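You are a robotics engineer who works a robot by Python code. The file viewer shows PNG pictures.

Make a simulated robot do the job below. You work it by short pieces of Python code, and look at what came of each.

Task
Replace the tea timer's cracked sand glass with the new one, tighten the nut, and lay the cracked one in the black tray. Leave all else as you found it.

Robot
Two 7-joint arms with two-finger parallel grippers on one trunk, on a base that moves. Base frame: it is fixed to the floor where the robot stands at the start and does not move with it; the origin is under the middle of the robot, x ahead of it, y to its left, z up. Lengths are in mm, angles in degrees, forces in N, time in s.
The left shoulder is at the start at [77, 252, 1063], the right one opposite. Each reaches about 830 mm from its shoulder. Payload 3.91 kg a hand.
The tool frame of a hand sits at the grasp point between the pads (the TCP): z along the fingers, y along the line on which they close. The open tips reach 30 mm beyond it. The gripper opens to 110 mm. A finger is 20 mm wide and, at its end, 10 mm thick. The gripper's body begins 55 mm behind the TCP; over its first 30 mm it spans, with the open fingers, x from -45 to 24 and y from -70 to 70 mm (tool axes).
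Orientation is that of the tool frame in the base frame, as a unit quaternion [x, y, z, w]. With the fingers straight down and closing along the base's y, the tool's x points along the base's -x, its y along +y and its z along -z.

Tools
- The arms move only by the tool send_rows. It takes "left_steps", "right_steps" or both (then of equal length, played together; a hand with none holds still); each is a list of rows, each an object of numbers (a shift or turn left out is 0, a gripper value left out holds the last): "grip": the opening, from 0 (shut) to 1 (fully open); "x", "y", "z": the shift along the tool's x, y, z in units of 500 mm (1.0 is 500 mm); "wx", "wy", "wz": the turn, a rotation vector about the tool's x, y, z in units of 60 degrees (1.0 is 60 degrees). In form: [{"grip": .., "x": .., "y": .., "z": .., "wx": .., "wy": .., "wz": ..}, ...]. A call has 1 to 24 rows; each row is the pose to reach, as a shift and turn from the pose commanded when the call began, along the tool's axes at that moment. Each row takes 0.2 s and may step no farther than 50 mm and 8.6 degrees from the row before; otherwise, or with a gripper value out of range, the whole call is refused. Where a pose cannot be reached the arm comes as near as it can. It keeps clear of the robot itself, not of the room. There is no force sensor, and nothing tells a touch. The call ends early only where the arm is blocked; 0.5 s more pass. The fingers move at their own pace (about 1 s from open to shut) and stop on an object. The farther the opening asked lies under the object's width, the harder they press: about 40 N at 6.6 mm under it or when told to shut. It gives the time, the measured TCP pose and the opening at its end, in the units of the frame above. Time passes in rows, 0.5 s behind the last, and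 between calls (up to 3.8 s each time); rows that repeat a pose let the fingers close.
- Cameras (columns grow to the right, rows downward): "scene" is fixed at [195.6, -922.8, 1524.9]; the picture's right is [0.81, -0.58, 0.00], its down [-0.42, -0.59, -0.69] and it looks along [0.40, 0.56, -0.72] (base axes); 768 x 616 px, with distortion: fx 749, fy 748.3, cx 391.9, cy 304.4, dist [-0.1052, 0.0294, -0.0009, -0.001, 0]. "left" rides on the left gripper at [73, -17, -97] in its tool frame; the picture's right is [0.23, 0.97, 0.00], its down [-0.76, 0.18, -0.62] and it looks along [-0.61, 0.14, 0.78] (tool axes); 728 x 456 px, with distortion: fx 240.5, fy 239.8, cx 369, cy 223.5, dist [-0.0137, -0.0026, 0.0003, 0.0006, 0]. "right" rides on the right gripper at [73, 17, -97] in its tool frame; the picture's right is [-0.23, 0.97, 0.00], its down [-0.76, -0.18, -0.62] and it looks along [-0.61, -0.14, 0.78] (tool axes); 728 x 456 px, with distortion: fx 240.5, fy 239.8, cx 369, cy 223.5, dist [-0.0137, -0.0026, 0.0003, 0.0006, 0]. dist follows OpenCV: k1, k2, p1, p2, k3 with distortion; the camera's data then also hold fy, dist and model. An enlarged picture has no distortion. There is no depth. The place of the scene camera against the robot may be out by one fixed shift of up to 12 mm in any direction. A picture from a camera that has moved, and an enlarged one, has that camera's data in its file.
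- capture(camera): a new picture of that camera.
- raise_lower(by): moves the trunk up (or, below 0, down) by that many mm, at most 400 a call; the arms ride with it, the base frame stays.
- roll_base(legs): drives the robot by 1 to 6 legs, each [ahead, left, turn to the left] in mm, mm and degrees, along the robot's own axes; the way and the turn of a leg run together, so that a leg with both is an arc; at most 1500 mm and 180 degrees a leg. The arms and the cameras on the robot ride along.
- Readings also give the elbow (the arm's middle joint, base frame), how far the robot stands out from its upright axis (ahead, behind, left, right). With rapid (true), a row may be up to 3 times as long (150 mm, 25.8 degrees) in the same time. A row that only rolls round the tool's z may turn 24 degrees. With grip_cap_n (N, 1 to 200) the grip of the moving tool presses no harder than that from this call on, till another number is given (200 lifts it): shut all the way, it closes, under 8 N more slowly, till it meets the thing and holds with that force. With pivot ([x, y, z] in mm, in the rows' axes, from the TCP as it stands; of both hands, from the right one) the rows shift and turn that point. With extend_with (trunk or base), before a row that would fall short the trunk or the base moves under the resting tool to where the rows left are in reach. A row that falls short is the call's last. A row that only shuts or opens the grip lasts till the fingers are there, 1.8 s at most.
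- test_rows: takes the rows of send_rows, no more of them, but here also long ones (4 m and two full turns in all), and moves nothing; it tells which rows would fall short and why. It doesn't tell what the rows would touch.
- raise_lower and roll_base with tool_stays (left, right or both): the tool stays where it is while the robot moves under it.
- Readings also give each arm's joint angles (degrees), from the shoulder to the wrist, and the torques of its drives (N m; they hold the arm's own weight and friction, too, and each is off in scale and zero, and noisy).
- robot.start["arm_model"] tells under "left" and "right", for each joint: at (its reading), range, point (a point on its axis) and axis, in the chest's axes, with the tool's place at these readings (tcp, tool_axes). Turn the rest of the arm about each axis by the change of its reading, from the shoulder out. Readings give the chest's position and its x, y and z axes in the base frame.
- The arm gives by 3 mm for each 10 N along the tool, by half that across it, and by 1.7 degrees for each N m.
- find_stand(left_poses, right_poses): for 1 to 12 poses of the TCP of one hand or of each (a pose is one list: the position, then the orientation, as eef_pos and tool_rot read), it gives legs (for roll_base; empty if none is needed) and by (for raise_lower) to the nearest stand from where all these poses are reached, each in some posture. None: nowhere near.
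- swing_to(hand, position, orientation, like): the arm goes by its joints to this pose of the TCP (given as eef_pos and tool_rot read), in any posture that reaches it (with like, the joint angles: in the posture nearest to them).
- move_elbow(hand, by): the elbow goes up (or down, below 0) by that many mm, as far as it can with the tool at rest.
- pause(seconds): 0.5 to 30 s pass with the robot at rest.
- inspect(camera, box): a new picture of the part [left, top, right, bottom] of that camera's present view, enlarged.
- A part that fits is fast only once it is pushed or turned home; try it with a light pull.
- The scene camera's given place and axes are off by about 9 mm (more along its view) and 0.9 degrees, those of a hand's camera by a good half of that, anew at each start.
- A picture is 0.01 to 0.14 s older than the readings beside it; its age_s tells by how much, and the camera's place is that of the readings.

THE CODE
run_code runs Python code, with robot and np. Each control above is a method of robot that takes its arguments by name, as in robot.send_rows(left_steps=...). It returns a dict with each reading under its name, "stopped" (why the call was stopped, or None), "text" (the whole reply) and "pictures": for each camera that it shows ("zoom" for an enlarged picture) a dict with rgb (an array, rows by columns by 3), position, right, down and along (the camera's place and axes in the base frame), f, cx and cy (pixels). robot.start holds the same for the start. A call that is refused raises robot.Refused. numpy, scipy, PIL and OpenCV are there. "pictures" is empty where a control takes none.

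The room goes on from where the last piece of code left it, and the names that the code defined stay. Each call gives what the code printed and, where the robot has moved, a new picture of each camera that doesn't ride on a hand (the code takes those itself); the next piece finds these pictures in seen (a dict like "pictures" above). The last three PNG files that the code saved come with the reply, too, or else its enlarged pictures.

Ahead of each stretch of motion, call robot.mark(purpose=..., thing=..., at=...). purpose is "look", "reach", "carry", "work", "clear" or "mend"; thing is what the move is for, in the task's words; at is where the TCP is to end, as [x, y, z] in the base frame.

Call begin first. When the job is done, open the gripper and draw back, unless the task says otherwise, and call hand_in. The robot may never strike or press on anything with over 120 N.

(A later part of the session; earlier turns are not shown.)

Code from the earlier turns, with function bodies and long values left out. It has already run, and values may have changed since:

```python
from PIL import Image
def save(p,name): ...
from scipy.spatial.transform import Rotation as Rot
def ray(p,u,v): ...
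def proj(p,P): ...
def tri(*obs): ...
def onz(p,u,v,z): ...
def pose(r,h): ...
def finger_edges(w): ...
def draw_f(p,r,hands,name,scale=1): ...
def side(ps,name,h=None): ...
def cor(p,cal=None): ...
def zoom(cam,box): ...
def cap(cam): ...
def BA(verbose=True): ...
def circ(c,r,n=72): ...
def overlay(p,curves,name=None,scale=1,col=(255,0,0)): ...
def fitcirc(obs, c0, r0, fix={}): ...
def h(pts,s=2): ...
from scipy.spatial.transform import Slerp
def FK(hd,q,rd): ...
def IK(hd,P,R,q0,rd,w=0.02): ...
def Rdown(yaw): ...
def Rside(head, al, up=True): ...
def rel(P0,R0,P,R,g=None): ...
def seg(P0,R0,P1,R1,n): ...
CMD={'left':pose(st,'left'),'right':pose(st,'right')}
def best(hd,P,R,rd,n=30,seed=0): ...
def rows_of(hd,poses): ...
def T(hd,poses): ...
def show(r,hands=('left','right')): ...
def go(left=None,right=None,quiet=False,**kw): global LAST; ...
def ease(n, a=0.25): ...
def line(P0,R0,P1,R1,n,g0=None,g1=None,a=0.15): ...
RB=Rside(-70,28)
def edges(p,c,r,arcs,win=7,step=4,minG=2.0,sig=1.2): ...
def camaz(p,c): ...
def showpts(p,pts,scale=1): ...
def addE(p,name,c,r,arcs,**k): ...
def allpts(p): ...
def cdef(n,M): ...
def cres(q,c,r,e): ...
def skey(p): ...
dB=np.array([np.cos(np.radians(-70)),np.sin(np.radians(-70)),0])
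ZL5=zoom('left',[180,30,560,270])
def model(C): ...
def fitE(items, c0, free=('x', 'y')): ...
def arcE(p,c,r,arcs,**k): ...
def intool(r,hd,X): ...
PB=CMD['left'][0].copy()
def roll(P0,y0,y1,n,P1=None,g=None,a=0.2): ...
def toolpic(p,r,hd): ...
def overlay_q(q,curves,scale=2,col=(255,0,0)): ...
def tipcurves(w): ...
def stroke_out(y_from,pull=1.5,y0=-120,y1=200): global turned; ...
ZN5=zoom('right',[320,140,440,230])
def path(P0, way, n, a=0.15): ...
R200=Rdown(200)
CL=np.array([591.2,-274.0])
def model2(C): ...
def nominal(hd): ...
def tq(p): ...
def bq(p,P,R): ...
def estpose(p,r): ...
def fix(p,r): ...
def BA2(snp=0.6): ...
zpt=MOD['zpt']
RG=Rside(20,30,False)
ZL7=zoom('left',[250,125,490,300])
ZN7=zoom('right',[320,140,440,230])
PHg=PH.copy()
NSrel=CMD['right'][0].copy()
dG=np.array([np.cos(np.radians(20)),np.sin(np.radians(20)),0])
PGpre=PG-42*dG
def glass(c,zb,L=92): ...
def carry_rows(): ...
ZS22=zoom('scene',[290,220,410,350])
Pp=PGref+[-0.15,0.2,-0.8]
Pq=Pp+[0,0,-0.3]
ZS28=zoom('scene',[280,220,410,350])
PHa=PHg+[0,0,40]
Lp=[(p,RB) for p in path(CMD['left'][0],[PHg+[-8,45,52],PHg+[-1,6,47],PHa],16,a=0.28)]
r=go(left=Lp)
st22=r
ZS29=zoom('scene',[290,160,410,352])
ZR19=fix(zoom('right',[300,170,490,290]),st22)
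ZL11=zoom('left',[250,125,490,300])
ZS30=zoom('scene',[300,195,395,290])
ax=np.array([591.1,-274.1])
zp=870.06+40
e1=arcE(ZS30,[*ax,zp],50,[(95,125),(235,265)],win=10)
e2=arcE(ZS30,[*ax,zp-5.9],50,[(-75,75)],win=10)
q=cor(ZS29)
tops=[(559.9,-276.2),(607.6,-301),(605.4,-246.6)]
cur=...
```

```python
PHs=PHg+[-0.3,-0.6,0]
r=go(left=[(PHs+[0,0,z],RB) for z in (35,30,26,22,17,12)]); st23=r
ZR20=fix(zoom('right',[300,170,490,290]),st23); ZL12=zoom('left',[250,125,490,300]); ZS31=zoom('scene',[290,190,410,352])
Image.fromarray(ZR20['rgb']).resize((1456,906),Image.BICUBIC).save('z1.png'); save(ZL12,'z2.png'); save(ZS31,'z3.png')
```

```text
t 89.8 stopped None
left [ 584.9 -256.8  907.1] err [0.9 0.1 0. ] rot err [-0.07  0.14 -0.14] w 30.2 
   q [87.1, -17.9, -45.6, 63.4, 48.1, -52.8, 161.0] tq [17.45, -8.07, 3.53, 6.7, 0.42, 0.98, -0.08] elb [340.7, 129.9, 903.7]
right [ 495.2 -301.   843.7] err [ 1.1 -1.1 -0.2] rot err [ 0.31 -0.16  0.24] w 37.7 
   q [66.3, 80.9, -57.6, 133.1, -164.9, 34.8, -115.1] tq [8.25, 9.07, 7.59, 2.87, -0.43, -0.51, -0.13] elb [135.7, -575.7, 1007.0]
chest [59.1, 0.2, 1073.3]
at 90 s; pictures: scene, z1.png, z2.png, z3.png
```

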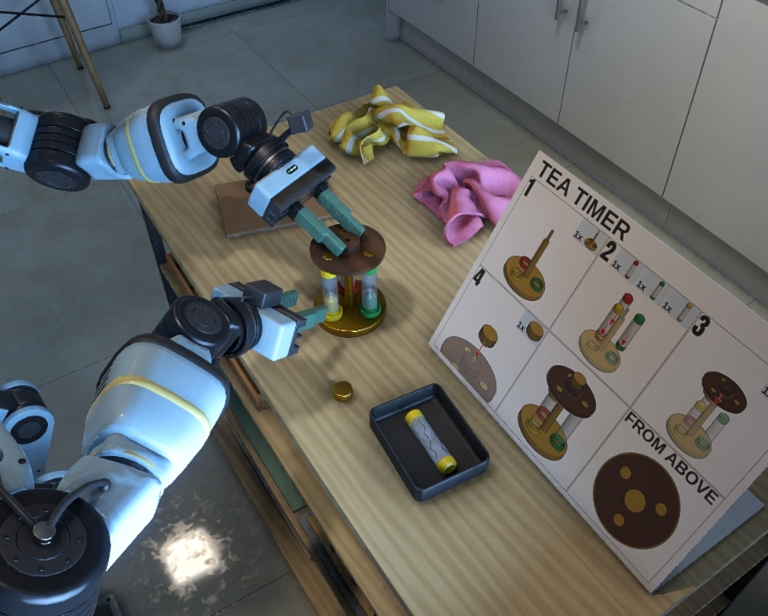

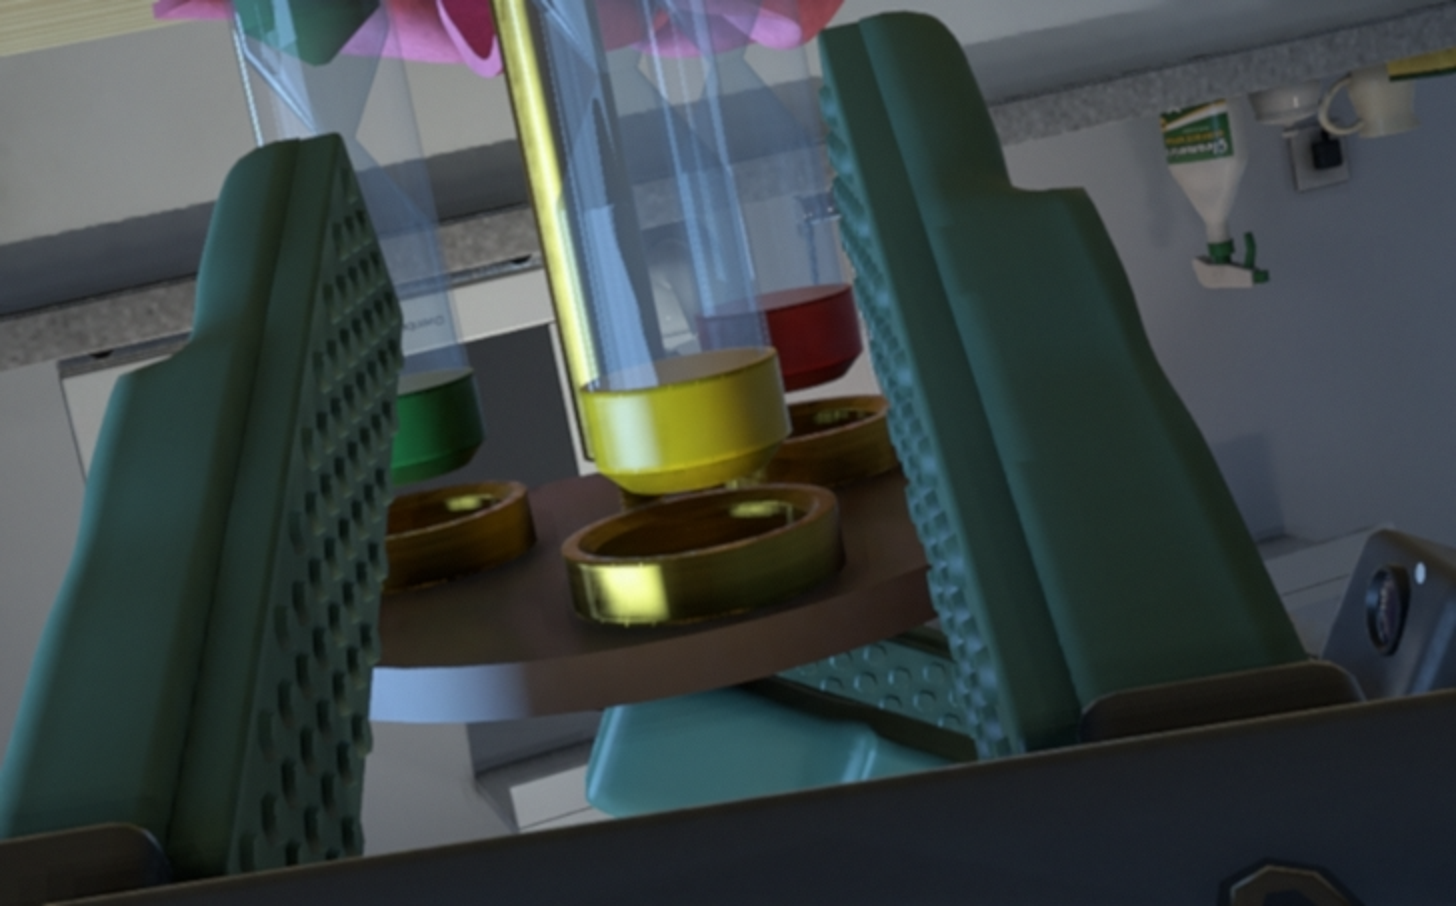

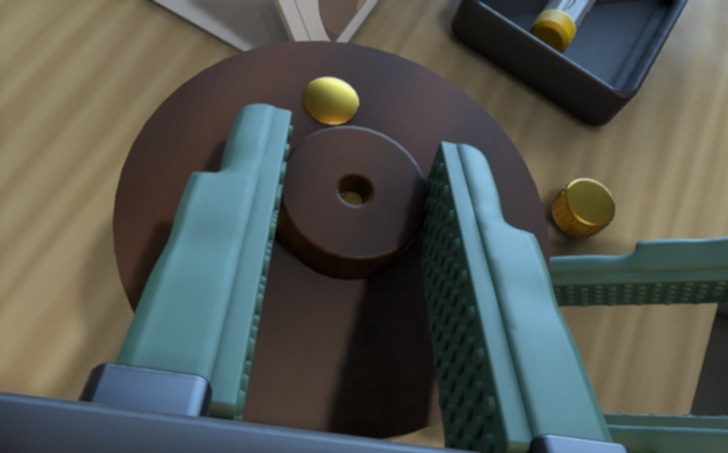

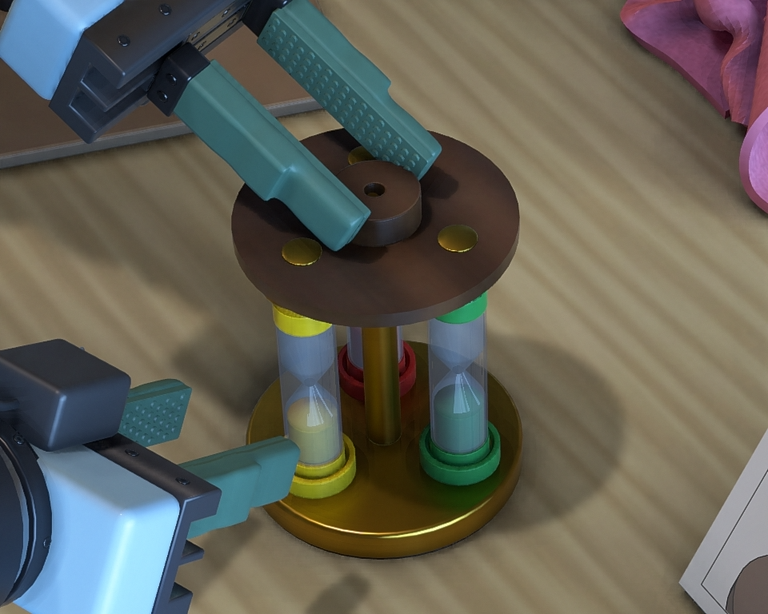

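```python
PHs=PHg+[-0.2,-0.3,0]
r=go(left=[(PHs+[0,0,z],RB) for z in (9,6,3.5,1.2,-0.3)]); st24=r
ZR21=fix(zoom('right',[300,170,490,290]),st24); ZL13=zoom('left',[250,125,490,300]); ZS32=zoom('scene',[290,190,410,352])
save(ZR21,'z1.png'); Image.fromarray(np.concatenate([ZL13['rgb'],ZL7['rgb']],0)).save('z2.png')
overlay(ZS32,[circ([591.15,-274.2,870.06],50,150),circ([591.15,-274.2,864.2],50,150)],'z3.png');
```

```text
t 91.1 stopped None
left [ 584.6 -256.3  895. ] err [0.5 0.3 0.2] rot err [-0.08 -0.04 -0.12] w 30.2 
   q [85.8, -17.8, -45.8, 63.3, 47.9, -51.7, 160.0] tq [15.47, -7.22, 2.33, 5.72, 0.25, 0.35, 0.01] elb [342.3, 130.7, 894.2]
right [ 495.2 -301.1  843.9] err [ 1.1 -1.2 -0. ] rot err [ 0.23 -0.17 -0.07] w 37.7 
   q [66.3, 80.9, -57.6, 133.1, -164.9, 34.8, -115.1] tq [7.84, 9.28, 7.69, 2.74, -0.48, -0.53, -0.12] elb [135.7, -575.7, 1007.0]
chest [59.0, 0.2, 1073.4]
at 91 s; pictures: scene, z1.png, z2.png, z3.png
```

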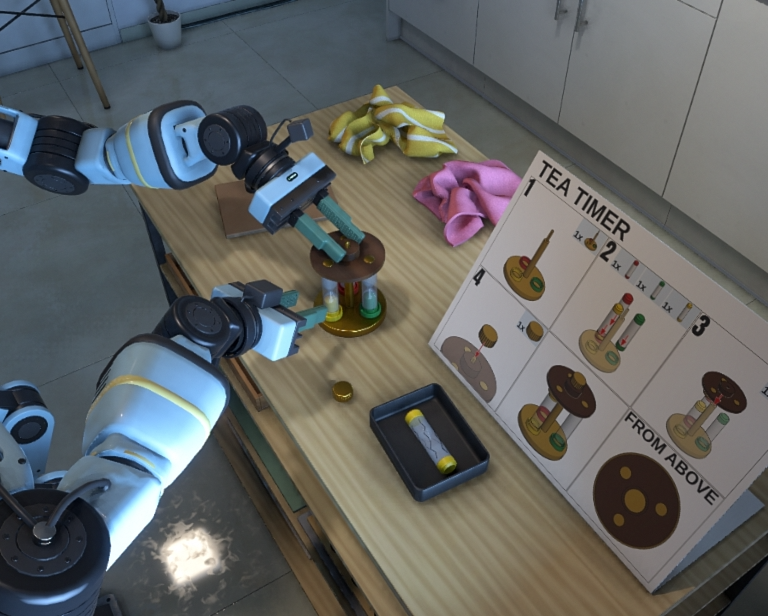

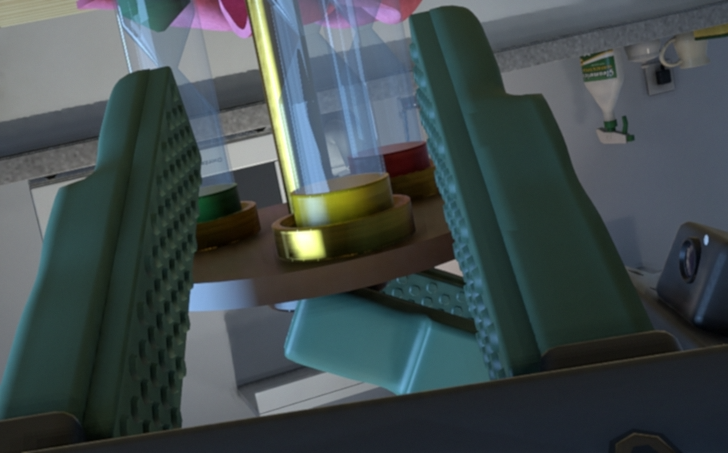

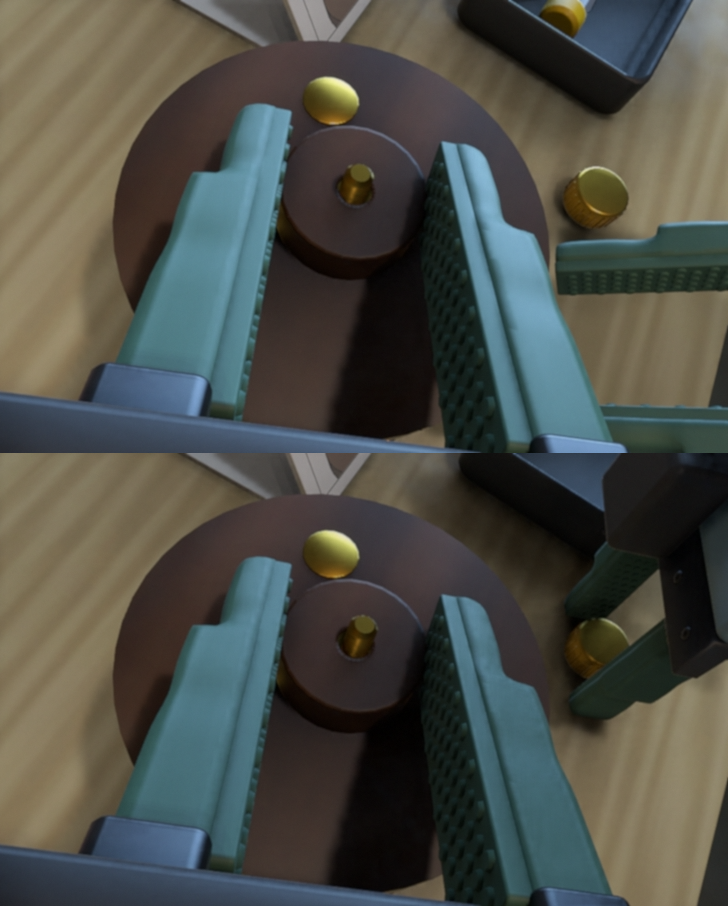

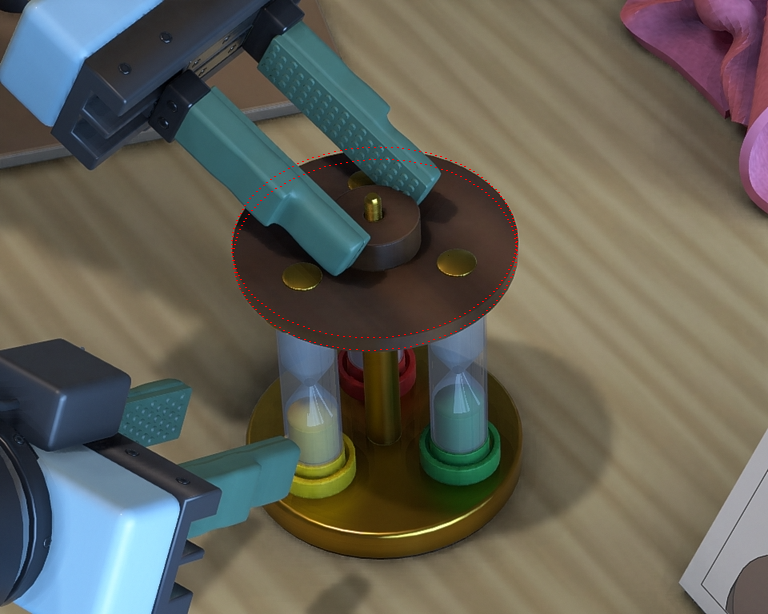

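```python
PB2=np.array([PHs[0]-0.5*dB[0],PHs[1]-0.5*dB[1],PB[2]+0.2]); P0=CMD['left'][0]
lp=path(P0+[0,0,1.5],[P0-7*dB+[0,0,3],PB2-11*dB+[0,0,85],PB2-7*dB+[0,0,22],PB2],9,a=0.3)
Lp=[(P0+[0,0,0.3],RB,50),(P0+[0,0,1],RB,80),(P0+[0,0,1.5],RB,110),(P0+[0,0,1.5],RB,110)]+[(p,RB) for p in lp]
NS2=NSrel+[0.8,-0.1,-0.7]+0.6*R200[:,1]
n=13; ps=path(CMD['right'][0],[[488,-335,848],[497,-385,838],NS2+[0,0,20]],n,a=0.2)
sl=Slerp([0,1],Rot.from_matrix([RG,R200])); Rp=[(p,sl(min(1,s)).as_matrix(),42) for p,s in zip(ps,np.r_[ease(11,0.2),1,1])]
for P_,R_,_ in Rp: print((P_+R_@[0,0,30]).round(0),(P_+R_@[73,17,-97]).round(0),(P_+R_@[-24,70,-55]).round(0),(P_+R_@[-24,-70,-55]).round(0))
T('left',Lp); T('right',Rp+[(NS2,R200)])
```

```text
[ 517. -293.  829.] [ 374. -327.  833.] [ 437. -248.  894.] [ 485. -380.  894.]
[ 514. -300.  828.] [ 372. -334.  844.] [ 439. -253.  898.] [ 487. -385.  898.]
[ 510. -311.  827.] [ 370. -344.  860.] [ 443. -261.  902.] [ 491. -393.  902.]
[ 506. -323.  825.] [ 371. -355.  875.] [ 448. -270.  905.] [ 496. -402.  905.]
[ 504. -336.  823.] [ 375. -365.  889.] [ 455. -279.  907.] [ 503. -411.  907.]
[ 503. -349.  820.] [ 382. -375.  901.] [ 463. -289.  907.] [ 511. -421.  907.]
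[ 502. -363.  816.] [ 391. -385.  911.] [ 472. -299.  904.] [ 520. -430.  904.]
[ 501. -375.  812.] [ 402. -393.  920.] [ 481. -307.  901.] [ 529. -439.  901.]
[ 500. -384.  808.] [ 413. -397.  927.] [ 490. -313.  895.] [ 538. -445.  895.]
[ 499. -391.  801.] [ 422. -401.  926.] [ 496. -317.  887.] [ 544. -449.  887.]
[ 500. -395.  790.] [ 425. -404.  917.] [ 498. -321.  875.] [ 546. -453.  875.]
[ 500. -397.  783.] [ 426. -406.  910.] [ 499. -323.  868.] [ 547. -455.  868.]
[ 501. -398.  780.] [ 426. -407.  907.] [ 499. -324.  865.] [ 547. -455.  865.]
every row is in reach
every row is in reach
at 91 s; pictures: scene
```

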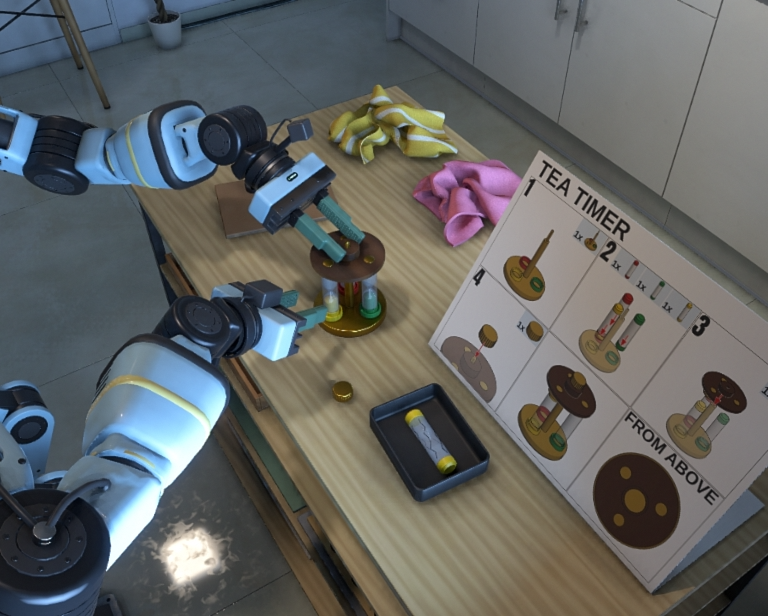

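```python
Lp=[(P0+[0,0,0.3],RB,110),(P0+[0,0,0.8],RB,110),(P0+[0,0,1.5],RB,110),(P0+[0,0,1.5]-1*dB,RB,110),(P0+[0,0,2]-3*dB,RB,110)]
lp=path(Lp[-1][0],[P0-8*dB+[0,0,2],PB2-11*dB+[0,0,85],PB2-7*dB+[0,0,22],PB2],9,a=0.35)
Lp+=[(p,RB) for p in lp]; print(np.array([l[0] for l in Lp]).round(0))
n=14; ps=path(CMD['right'][0],[[488,-335,848],[497,-385,838],NS2+[0,0,20]],n,a=0.2)
Rp=[(p,sl(min(1,s)).as_matrix(),42) for p,s in zip(ps,np.r_[ease(12,0.2),1,1])]
robot.mark(purpose='reach',thing="nut (right hand) and the timer's base (left hand)",at=list(NS2))
r=go(Lp,Rp); st25=r
ZN8=zoom('right',[320,110,440,200]); ZL14=zoom('left',[180,30,560,270]); ZS33=zoom('scene',[290,190,410,352])
overlay_q(tq(ZN8),[circ([0,0,17.5+20],12.6),circ([0,0,28.5+20],12.6)]).save('z1.png')
Image.fromarray(np.concatenate([ZL14['rgb'],ZL5['rgb']],0)).save('z2.png')
overlay_q(tq(ZN7),[circ([0,0,17.5],12.6),circ([0,0,28.5],12.6)]).save('z3.png')
```

```text
[[ 584. -257.  895.]
 [ 584. -257.  896.]
 [ 584. -257.  896.]
 [ 584. -256.  896.]
 [ 583. -254.  897.]
 [ 582. -250.  897.]
 [ 581. -247.  893.]
 [ 580. -246.  873.]
 [ 580. -246.  853.]
 [ 581. -247.  832.]
 [ 581. -249.  812.]
 [ 582. -252.  797.]
 [ 584. -255.  788.]
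 [ 584. -256.  784.]]
t 94.3 stopped None
left [ 586.  -256.2  785.2] err [ 2.  -0.1  0.7] rot err [-0.16  0.01 -0.17] w 110.0 
   q [78.7, -18.7, -47.1, 52.0, 52.8, -40.4, 145.7] tq [15.57, -9.1, 1.85, 7.23, 0.34, 0.63, 0.0] elb [315.7, 125.2, 867.8]
right [ 500.3 -397.3  810.4] err [-0.3  0.2  0.3] rot err [ 0.4  -0.28  0.15] w 41.7 
   q [90.4, 64.6, -60.1, 101.5, -102.6, 92.9, -167.0] tq [13.17, 5.4, 8.41, 1.41, -0.08, -0.23, -0.19] elb [225.7, -538.4, 988.4]
chest [59.1, 0.3, 1072.8]
at 94 s; pictures: scene, z1.png, z2.png, z3.png
```

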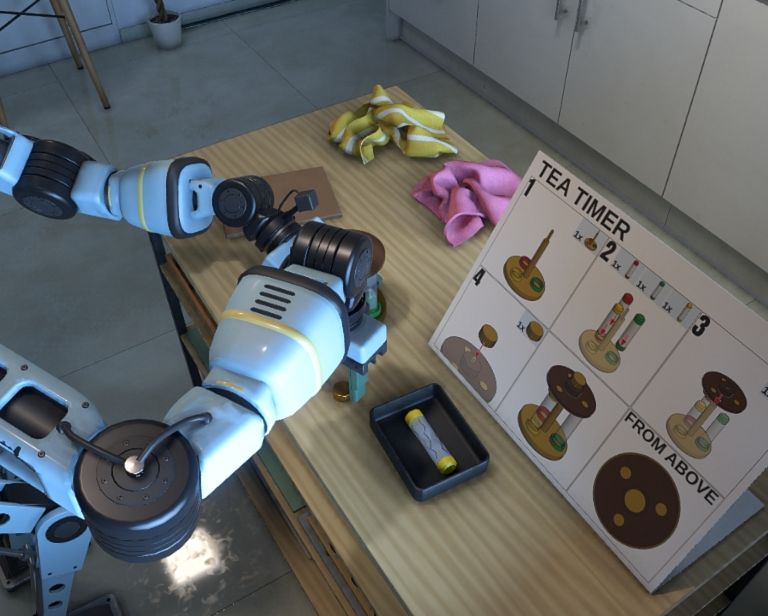

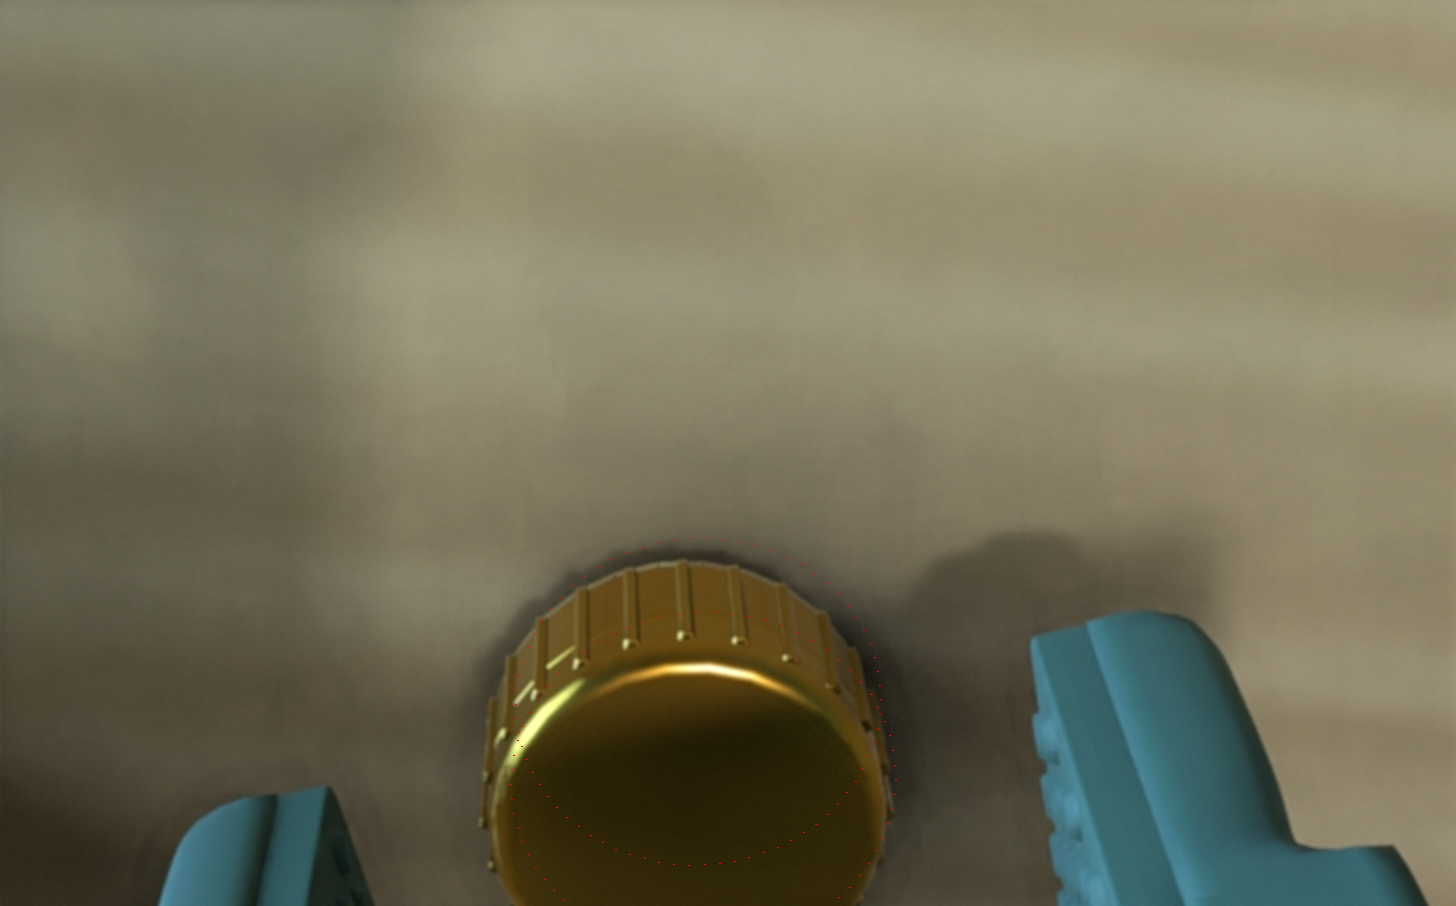

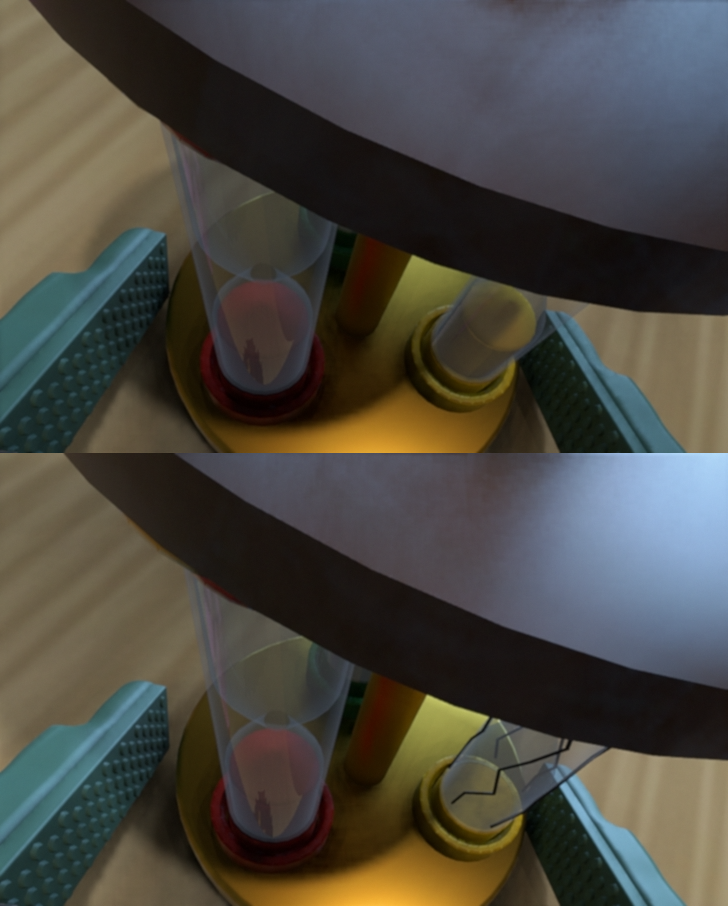

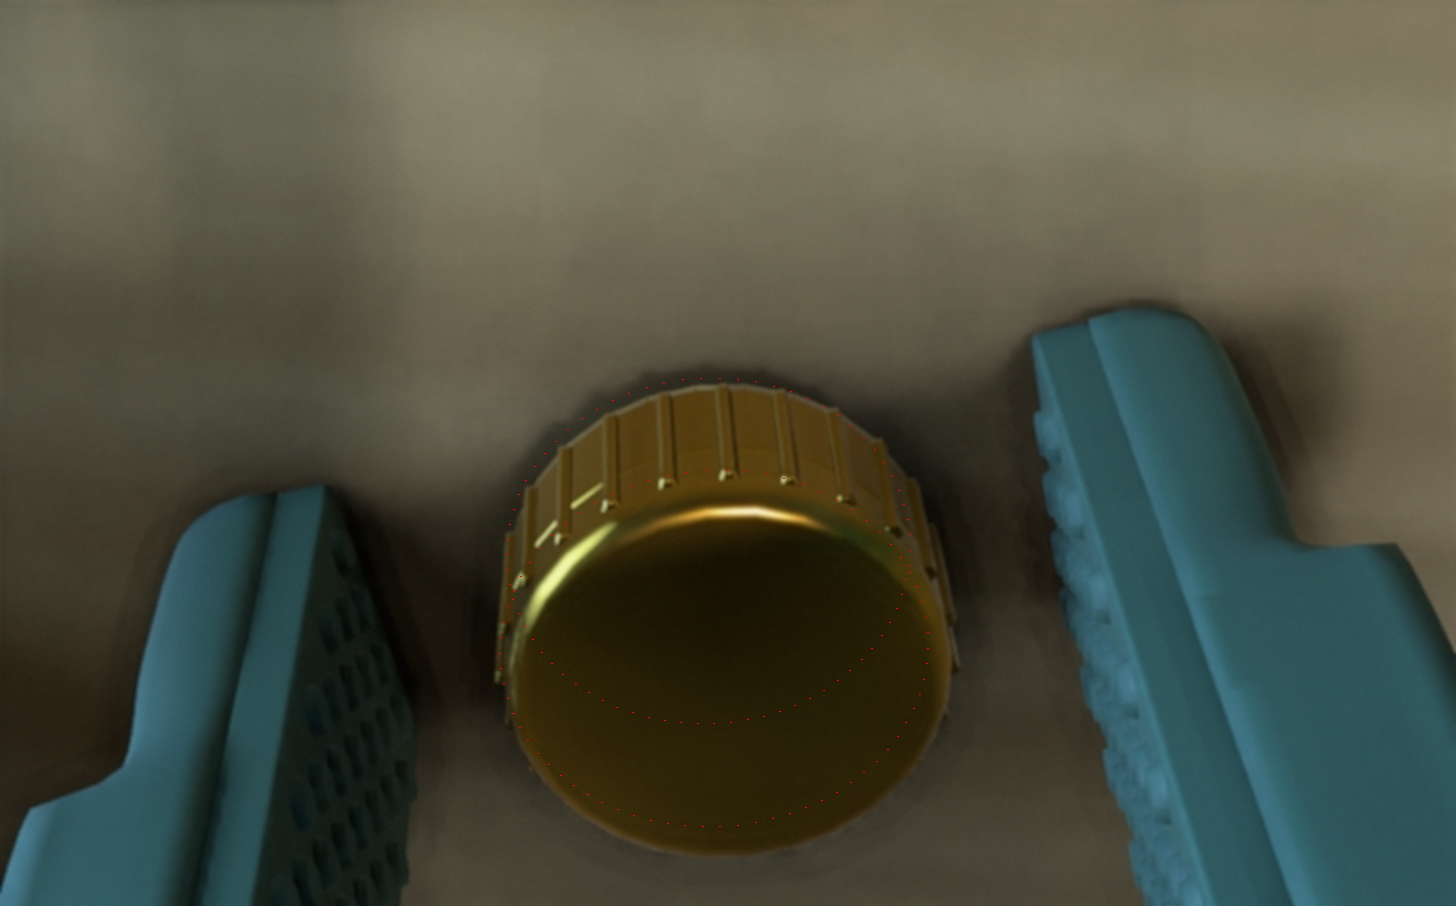

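```python
ZN9=zoom('right',[320,140,440,230])
def plane_pt(q,u,v,n,dist):
    o,d=ray(q,u,v); return o+d*(dist-o@n)/(d@n)
upT=RB.T@np.array([0,0,1.])
for nm,p,pts,hz in (('first',ZL5,[(469,353),(272,364)],784.5),('now',ZL14,[(461,355),(263,366)],785.0)):
    print(nm,[ (RB@plane_pt(tq(p),u,v,upT,780-hz)).round(1) for u,v in pts])
print('expected ring offsets from CMD',np.array([559.9,-276.4])-CMD['left'][0][:2],np.array([605.2,-247.2])-CMD['left'][0][:2])
a=overlay_q(tq(ZN9),[circ([0,0,17.5+20],12.6),circ([0,0,28.5+20],12.6)]); a.save('z1.png')
def toolcirc(c,r): return (circ(c,r,150)-CMD['left'][0])@RB
a=overlay_q(tq(ZL14),[toolcirc([591.15,-274.2,770.5],52),toolcirc([559.9,-276.4,780],15),toolcirc([605.2,-247.2,780],15)]); a.save('z2.png')
save(ZS33,'z3.png')
```

```text
first [array([-25.3, -21. ,  -4.5]), array([19.4,  9.2, -4.5])]
now [array([-23.5, -19.5,  -5. ]), array([21.1, 10.6, -5. ])]
expected ring offsets from CMD [-24.06 -20.28] [21.24  8.92]
at 94 s; pictures: z1.png, z2.png, z3.png
```

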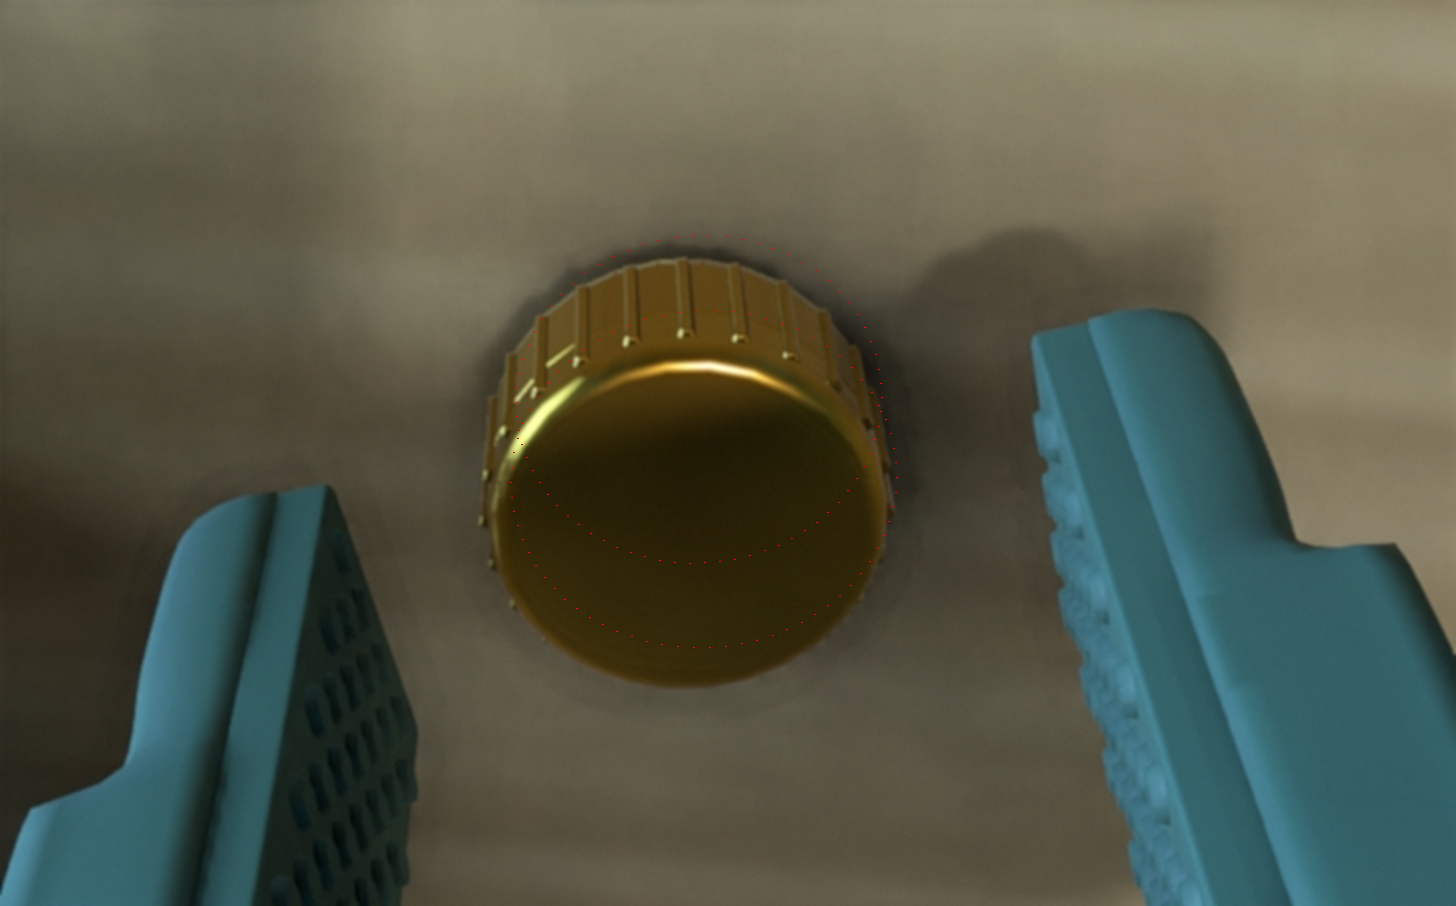

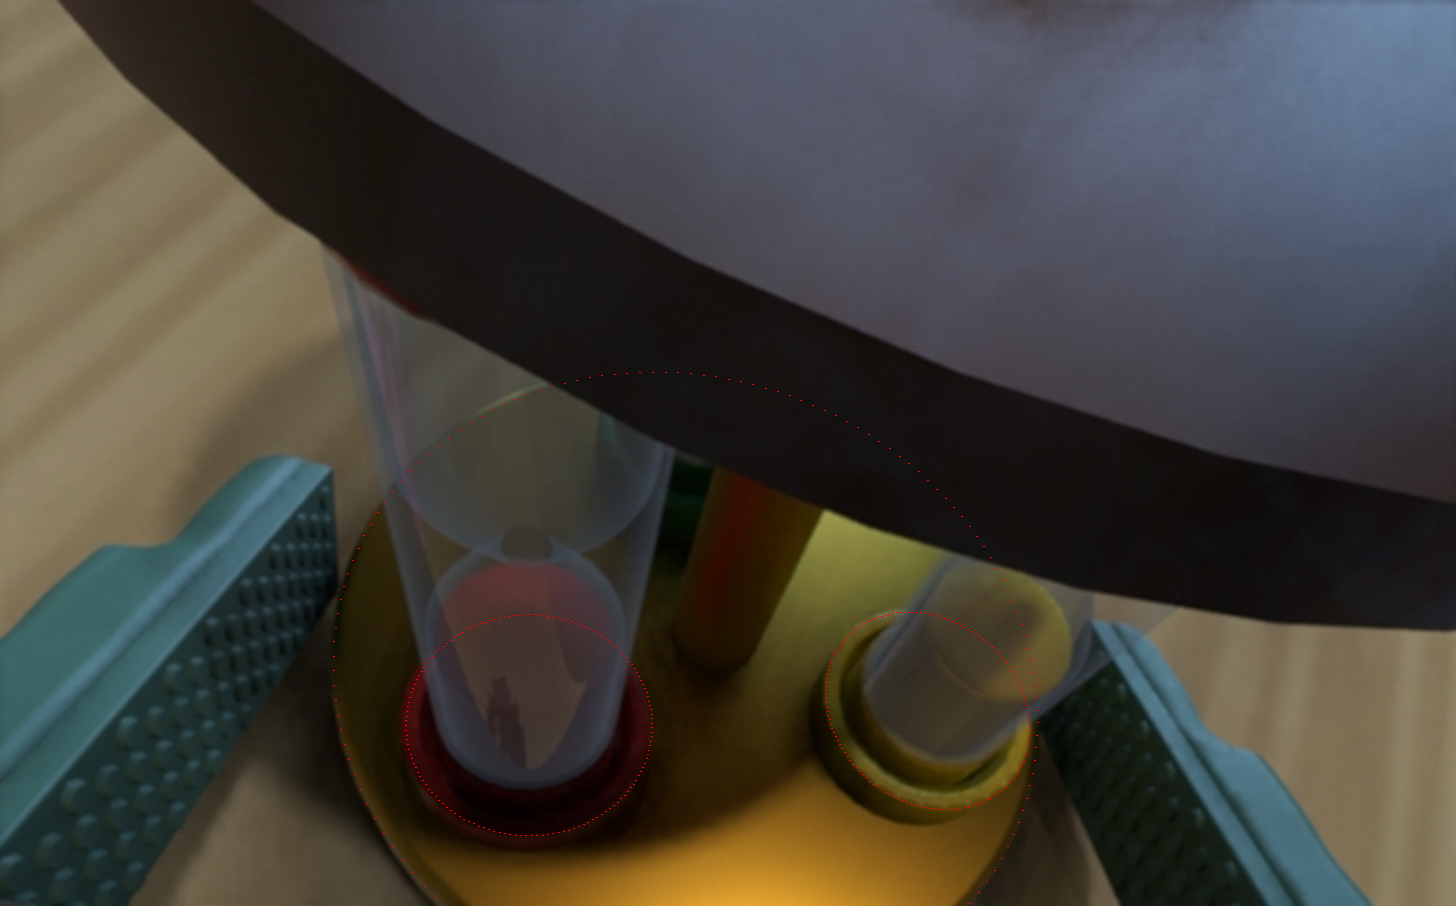

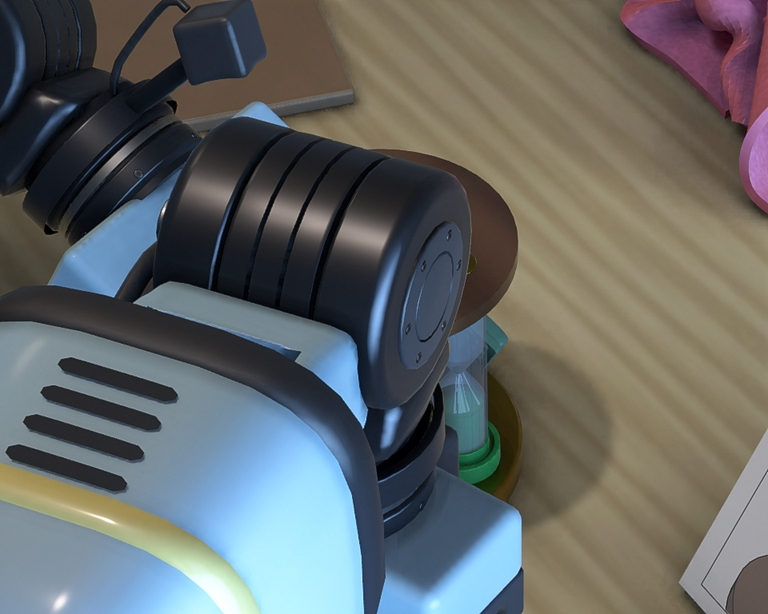

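```python
PB3=PB2-1.0*RB[:,1]
NS3=NS2-1.9*R200[:,0]-1.3*R200[:,1]; NS3[2]=790.6
Rp=[(NS3+[0,0,z],R200) for z in (14,6,1.5,0)]+[(NS3,R200,0)]
Lp=[(PB3,RB),(PB3,RB)]+[(PB3,RB,0)]*3
r=go(Lp,Rp,grip_cap_n=200); st26=r
ZN10=zoom('right',[320,140,440,230]); ZS34=zoom('scene',[290,190,410,352])
overlay_q(tq(ZN10),[circ([0,0,17.5],12.6),circ([0,0,28.5],12.6)]).save('z1.png')
overlay(ZS34,[circ([591.15,-274.2,870.06],50,150),circ([591.15,-274.2,864.2],50,150)],'z2.png');
e=edges(ZS34,[*CL,zpt],50,[(0,75)],win=9); e_=edges(ZS34,[*CL,zpt-6],50,[(-65,-30)],win=9)
print('scene now',fitE([(ZS34,e,0,50),(ZS34,e_,-6,50)],[*CL,zpt]))
```

```text
t 95.8 stopped None
left [ 585.7 -256.6  784.3] err [ 0.8 -0.8 -0.2] rot err [-0.08  0.22 -0.01] w 103.3 
   q [78.9, -18.8, -46.9, 51.6, 53.2, -40.5, 145.2] tq [16.53, -9.47, 2.49, 6.95, 0.45, 0.82, -0.18] elb [314.4, 125.6, 867.4]
right [ 503.6 -398.7  789.8] err [ 0.8 -0.6 -0.8] rot err [ 0.4  -0.28  0.28] w 24.6 
   q [88.8, 63.8, -60.8, 100.0, -104.0, 90.7, -167.8] tq [13.59, 6.54, 8.65, 1.83, 0.0, -0.17, -0.14] elb [229.6, -537.8, 979.8]
chest [59.1, 0.2, 1072.8]
scene now (array([ 591.08, -274.99,  870.06]), np.float64(0.07))
at 96 s; pictures: scene, z1.png, z2.png
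```

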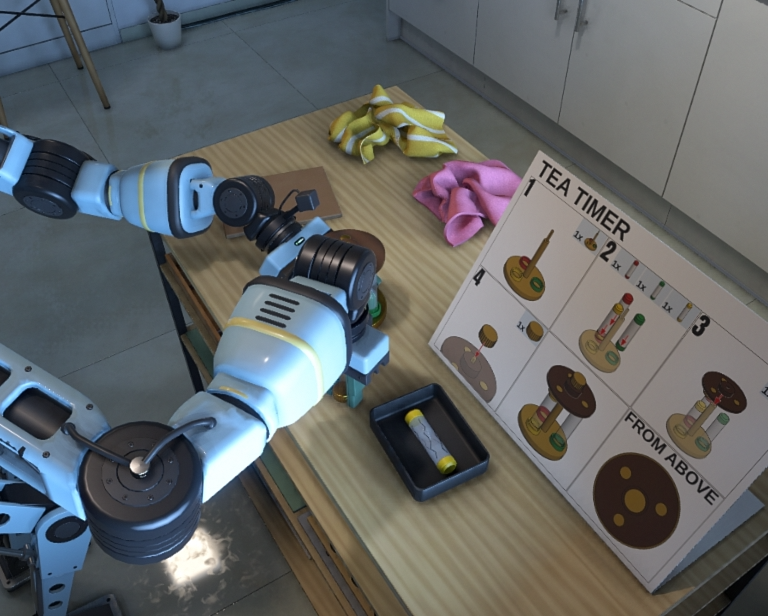

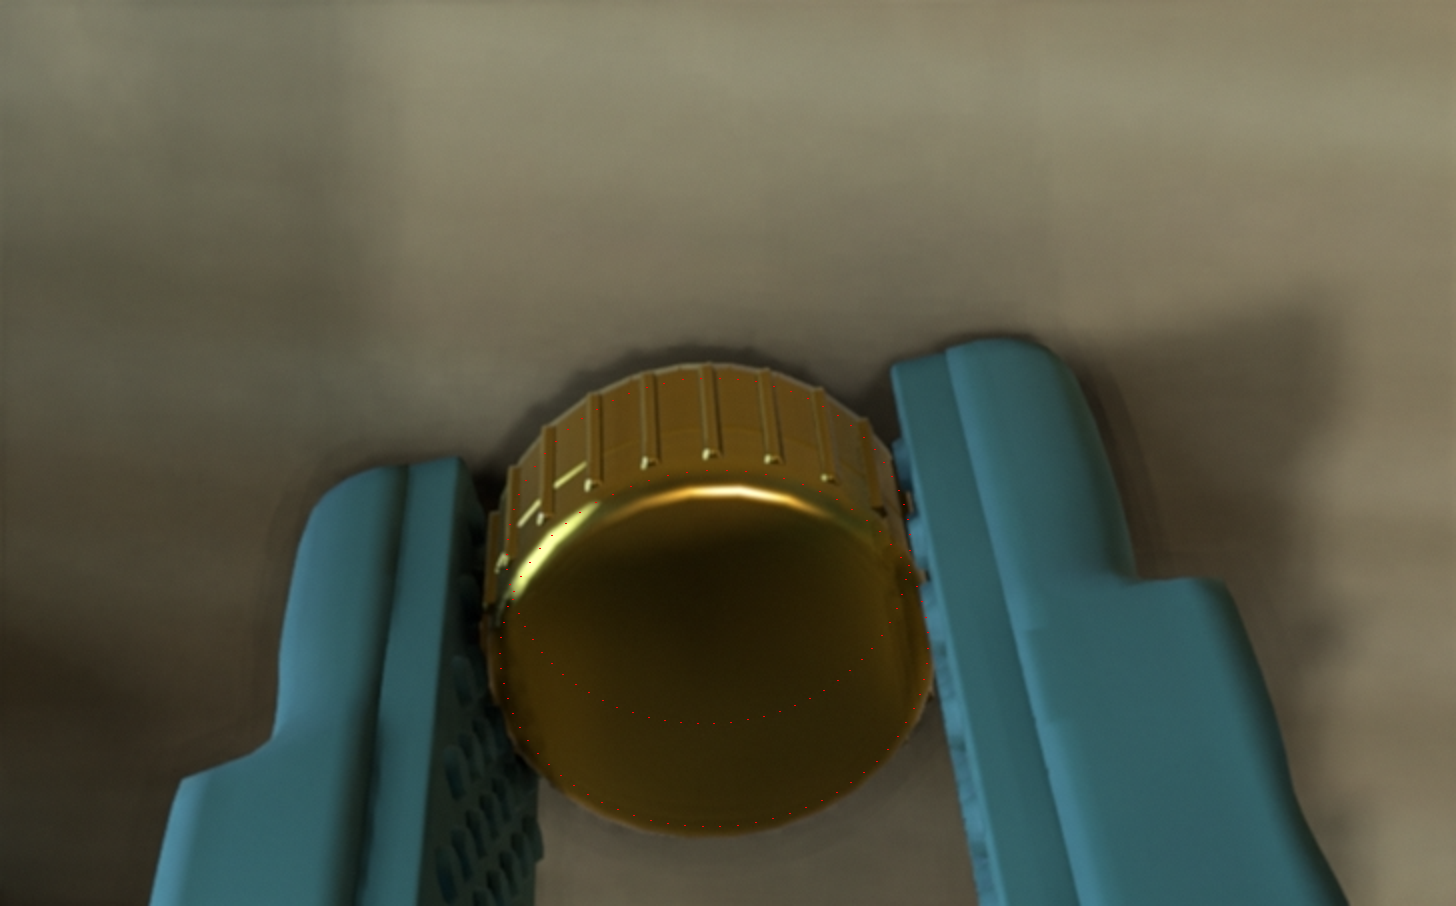

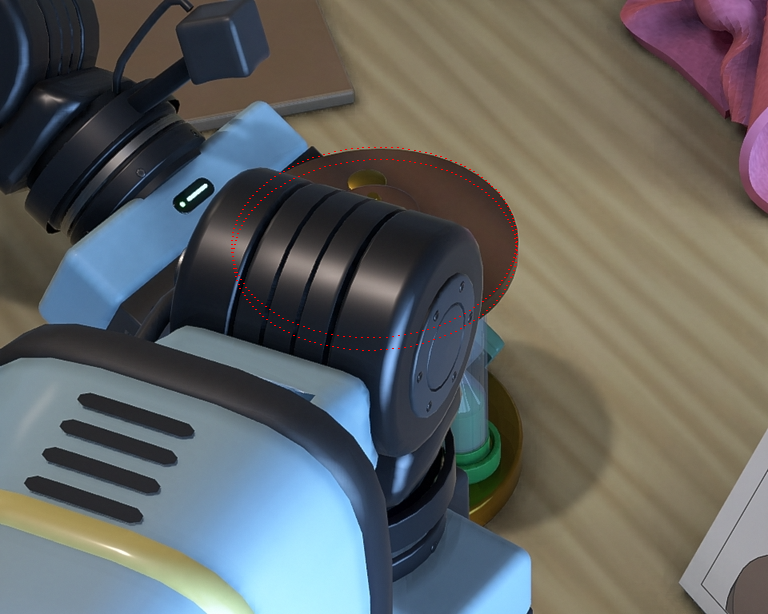

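```python
NC=np.array([591.6,-275.1]); Ph=np.array([*NC,924.5])
Rp=[(p,R200) for p in path(NS3,[NS3+[0,0,25],[506,-393,875],[535,-352,930],[580,-290,940],[*NC,933],Ph],15,a=0.25)]
print(np.array([l[0] for l in Rp]).round(0)); T('right',Rp)
robot.mark(purpose='carry',thing='nut (onto the stud)',at=[*NC,919])
r=go(right=Rp); st27=r
ZN11=zoom('right',[320,140,440,230]); ZS35=zoom('scene',[300,205,400,285])
Image.fromarray(np.concatenate([ZN11['rgb'],ZN5['rgb']],0)).save('z1.png'); save(ZS35,'z2.png')
```

```text
[[ 503. -398.  794.]
 [ 503. -398.  803.]
 [ 503. -398.  819.]
 [ 503. -397.  841.]
 [ 505. -395.  865.]
 [ 508. -390.  886.]
 [ 516. -378.  907.]
 [ 528. -362.  924.]
 [ 539. -346.  932.]
 [ 553. -327.  936.]
 [ 567. -307.  939.]
 [ 580. -290.  940.]
 [ 591. -276.  935.]
 [ 592. -275.  928.]
 [ 592. -275.  924.]]
every row is in reach
t 99.1 stopped None
left [ 585.5 -256.6  784.3] err [ 0.6 -0.8 -0.2] rot err [-0.08  0.22 -0.01] w 103.3 
   q [79.6, -18.2, -48.6, 51.6, 54.4, -39.7, 146.1] tq [17.04, -8.76, 3.05, 7.08, 0.41, 0.8, -0.1] elb [317.9, 125.8, 866.6]
right [ 593.1 -274.6  924.5] err [1.5 0.5 0. ] rot err [ 0.4  -0.28  0.28] w 25.1 
   q [117.9, 41.4, -74.2, 83.5, -94.8, 102.0, -159.1] tq [19.38, 1.54, 8.57, 1.28, -0.02, -0.22, -0.12] elb [346.2, -452.0, 1051.5]
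chest [60.6, -0.0, 1074.6]
at 99 s; pictures: scene, z1.png, z2.png
```

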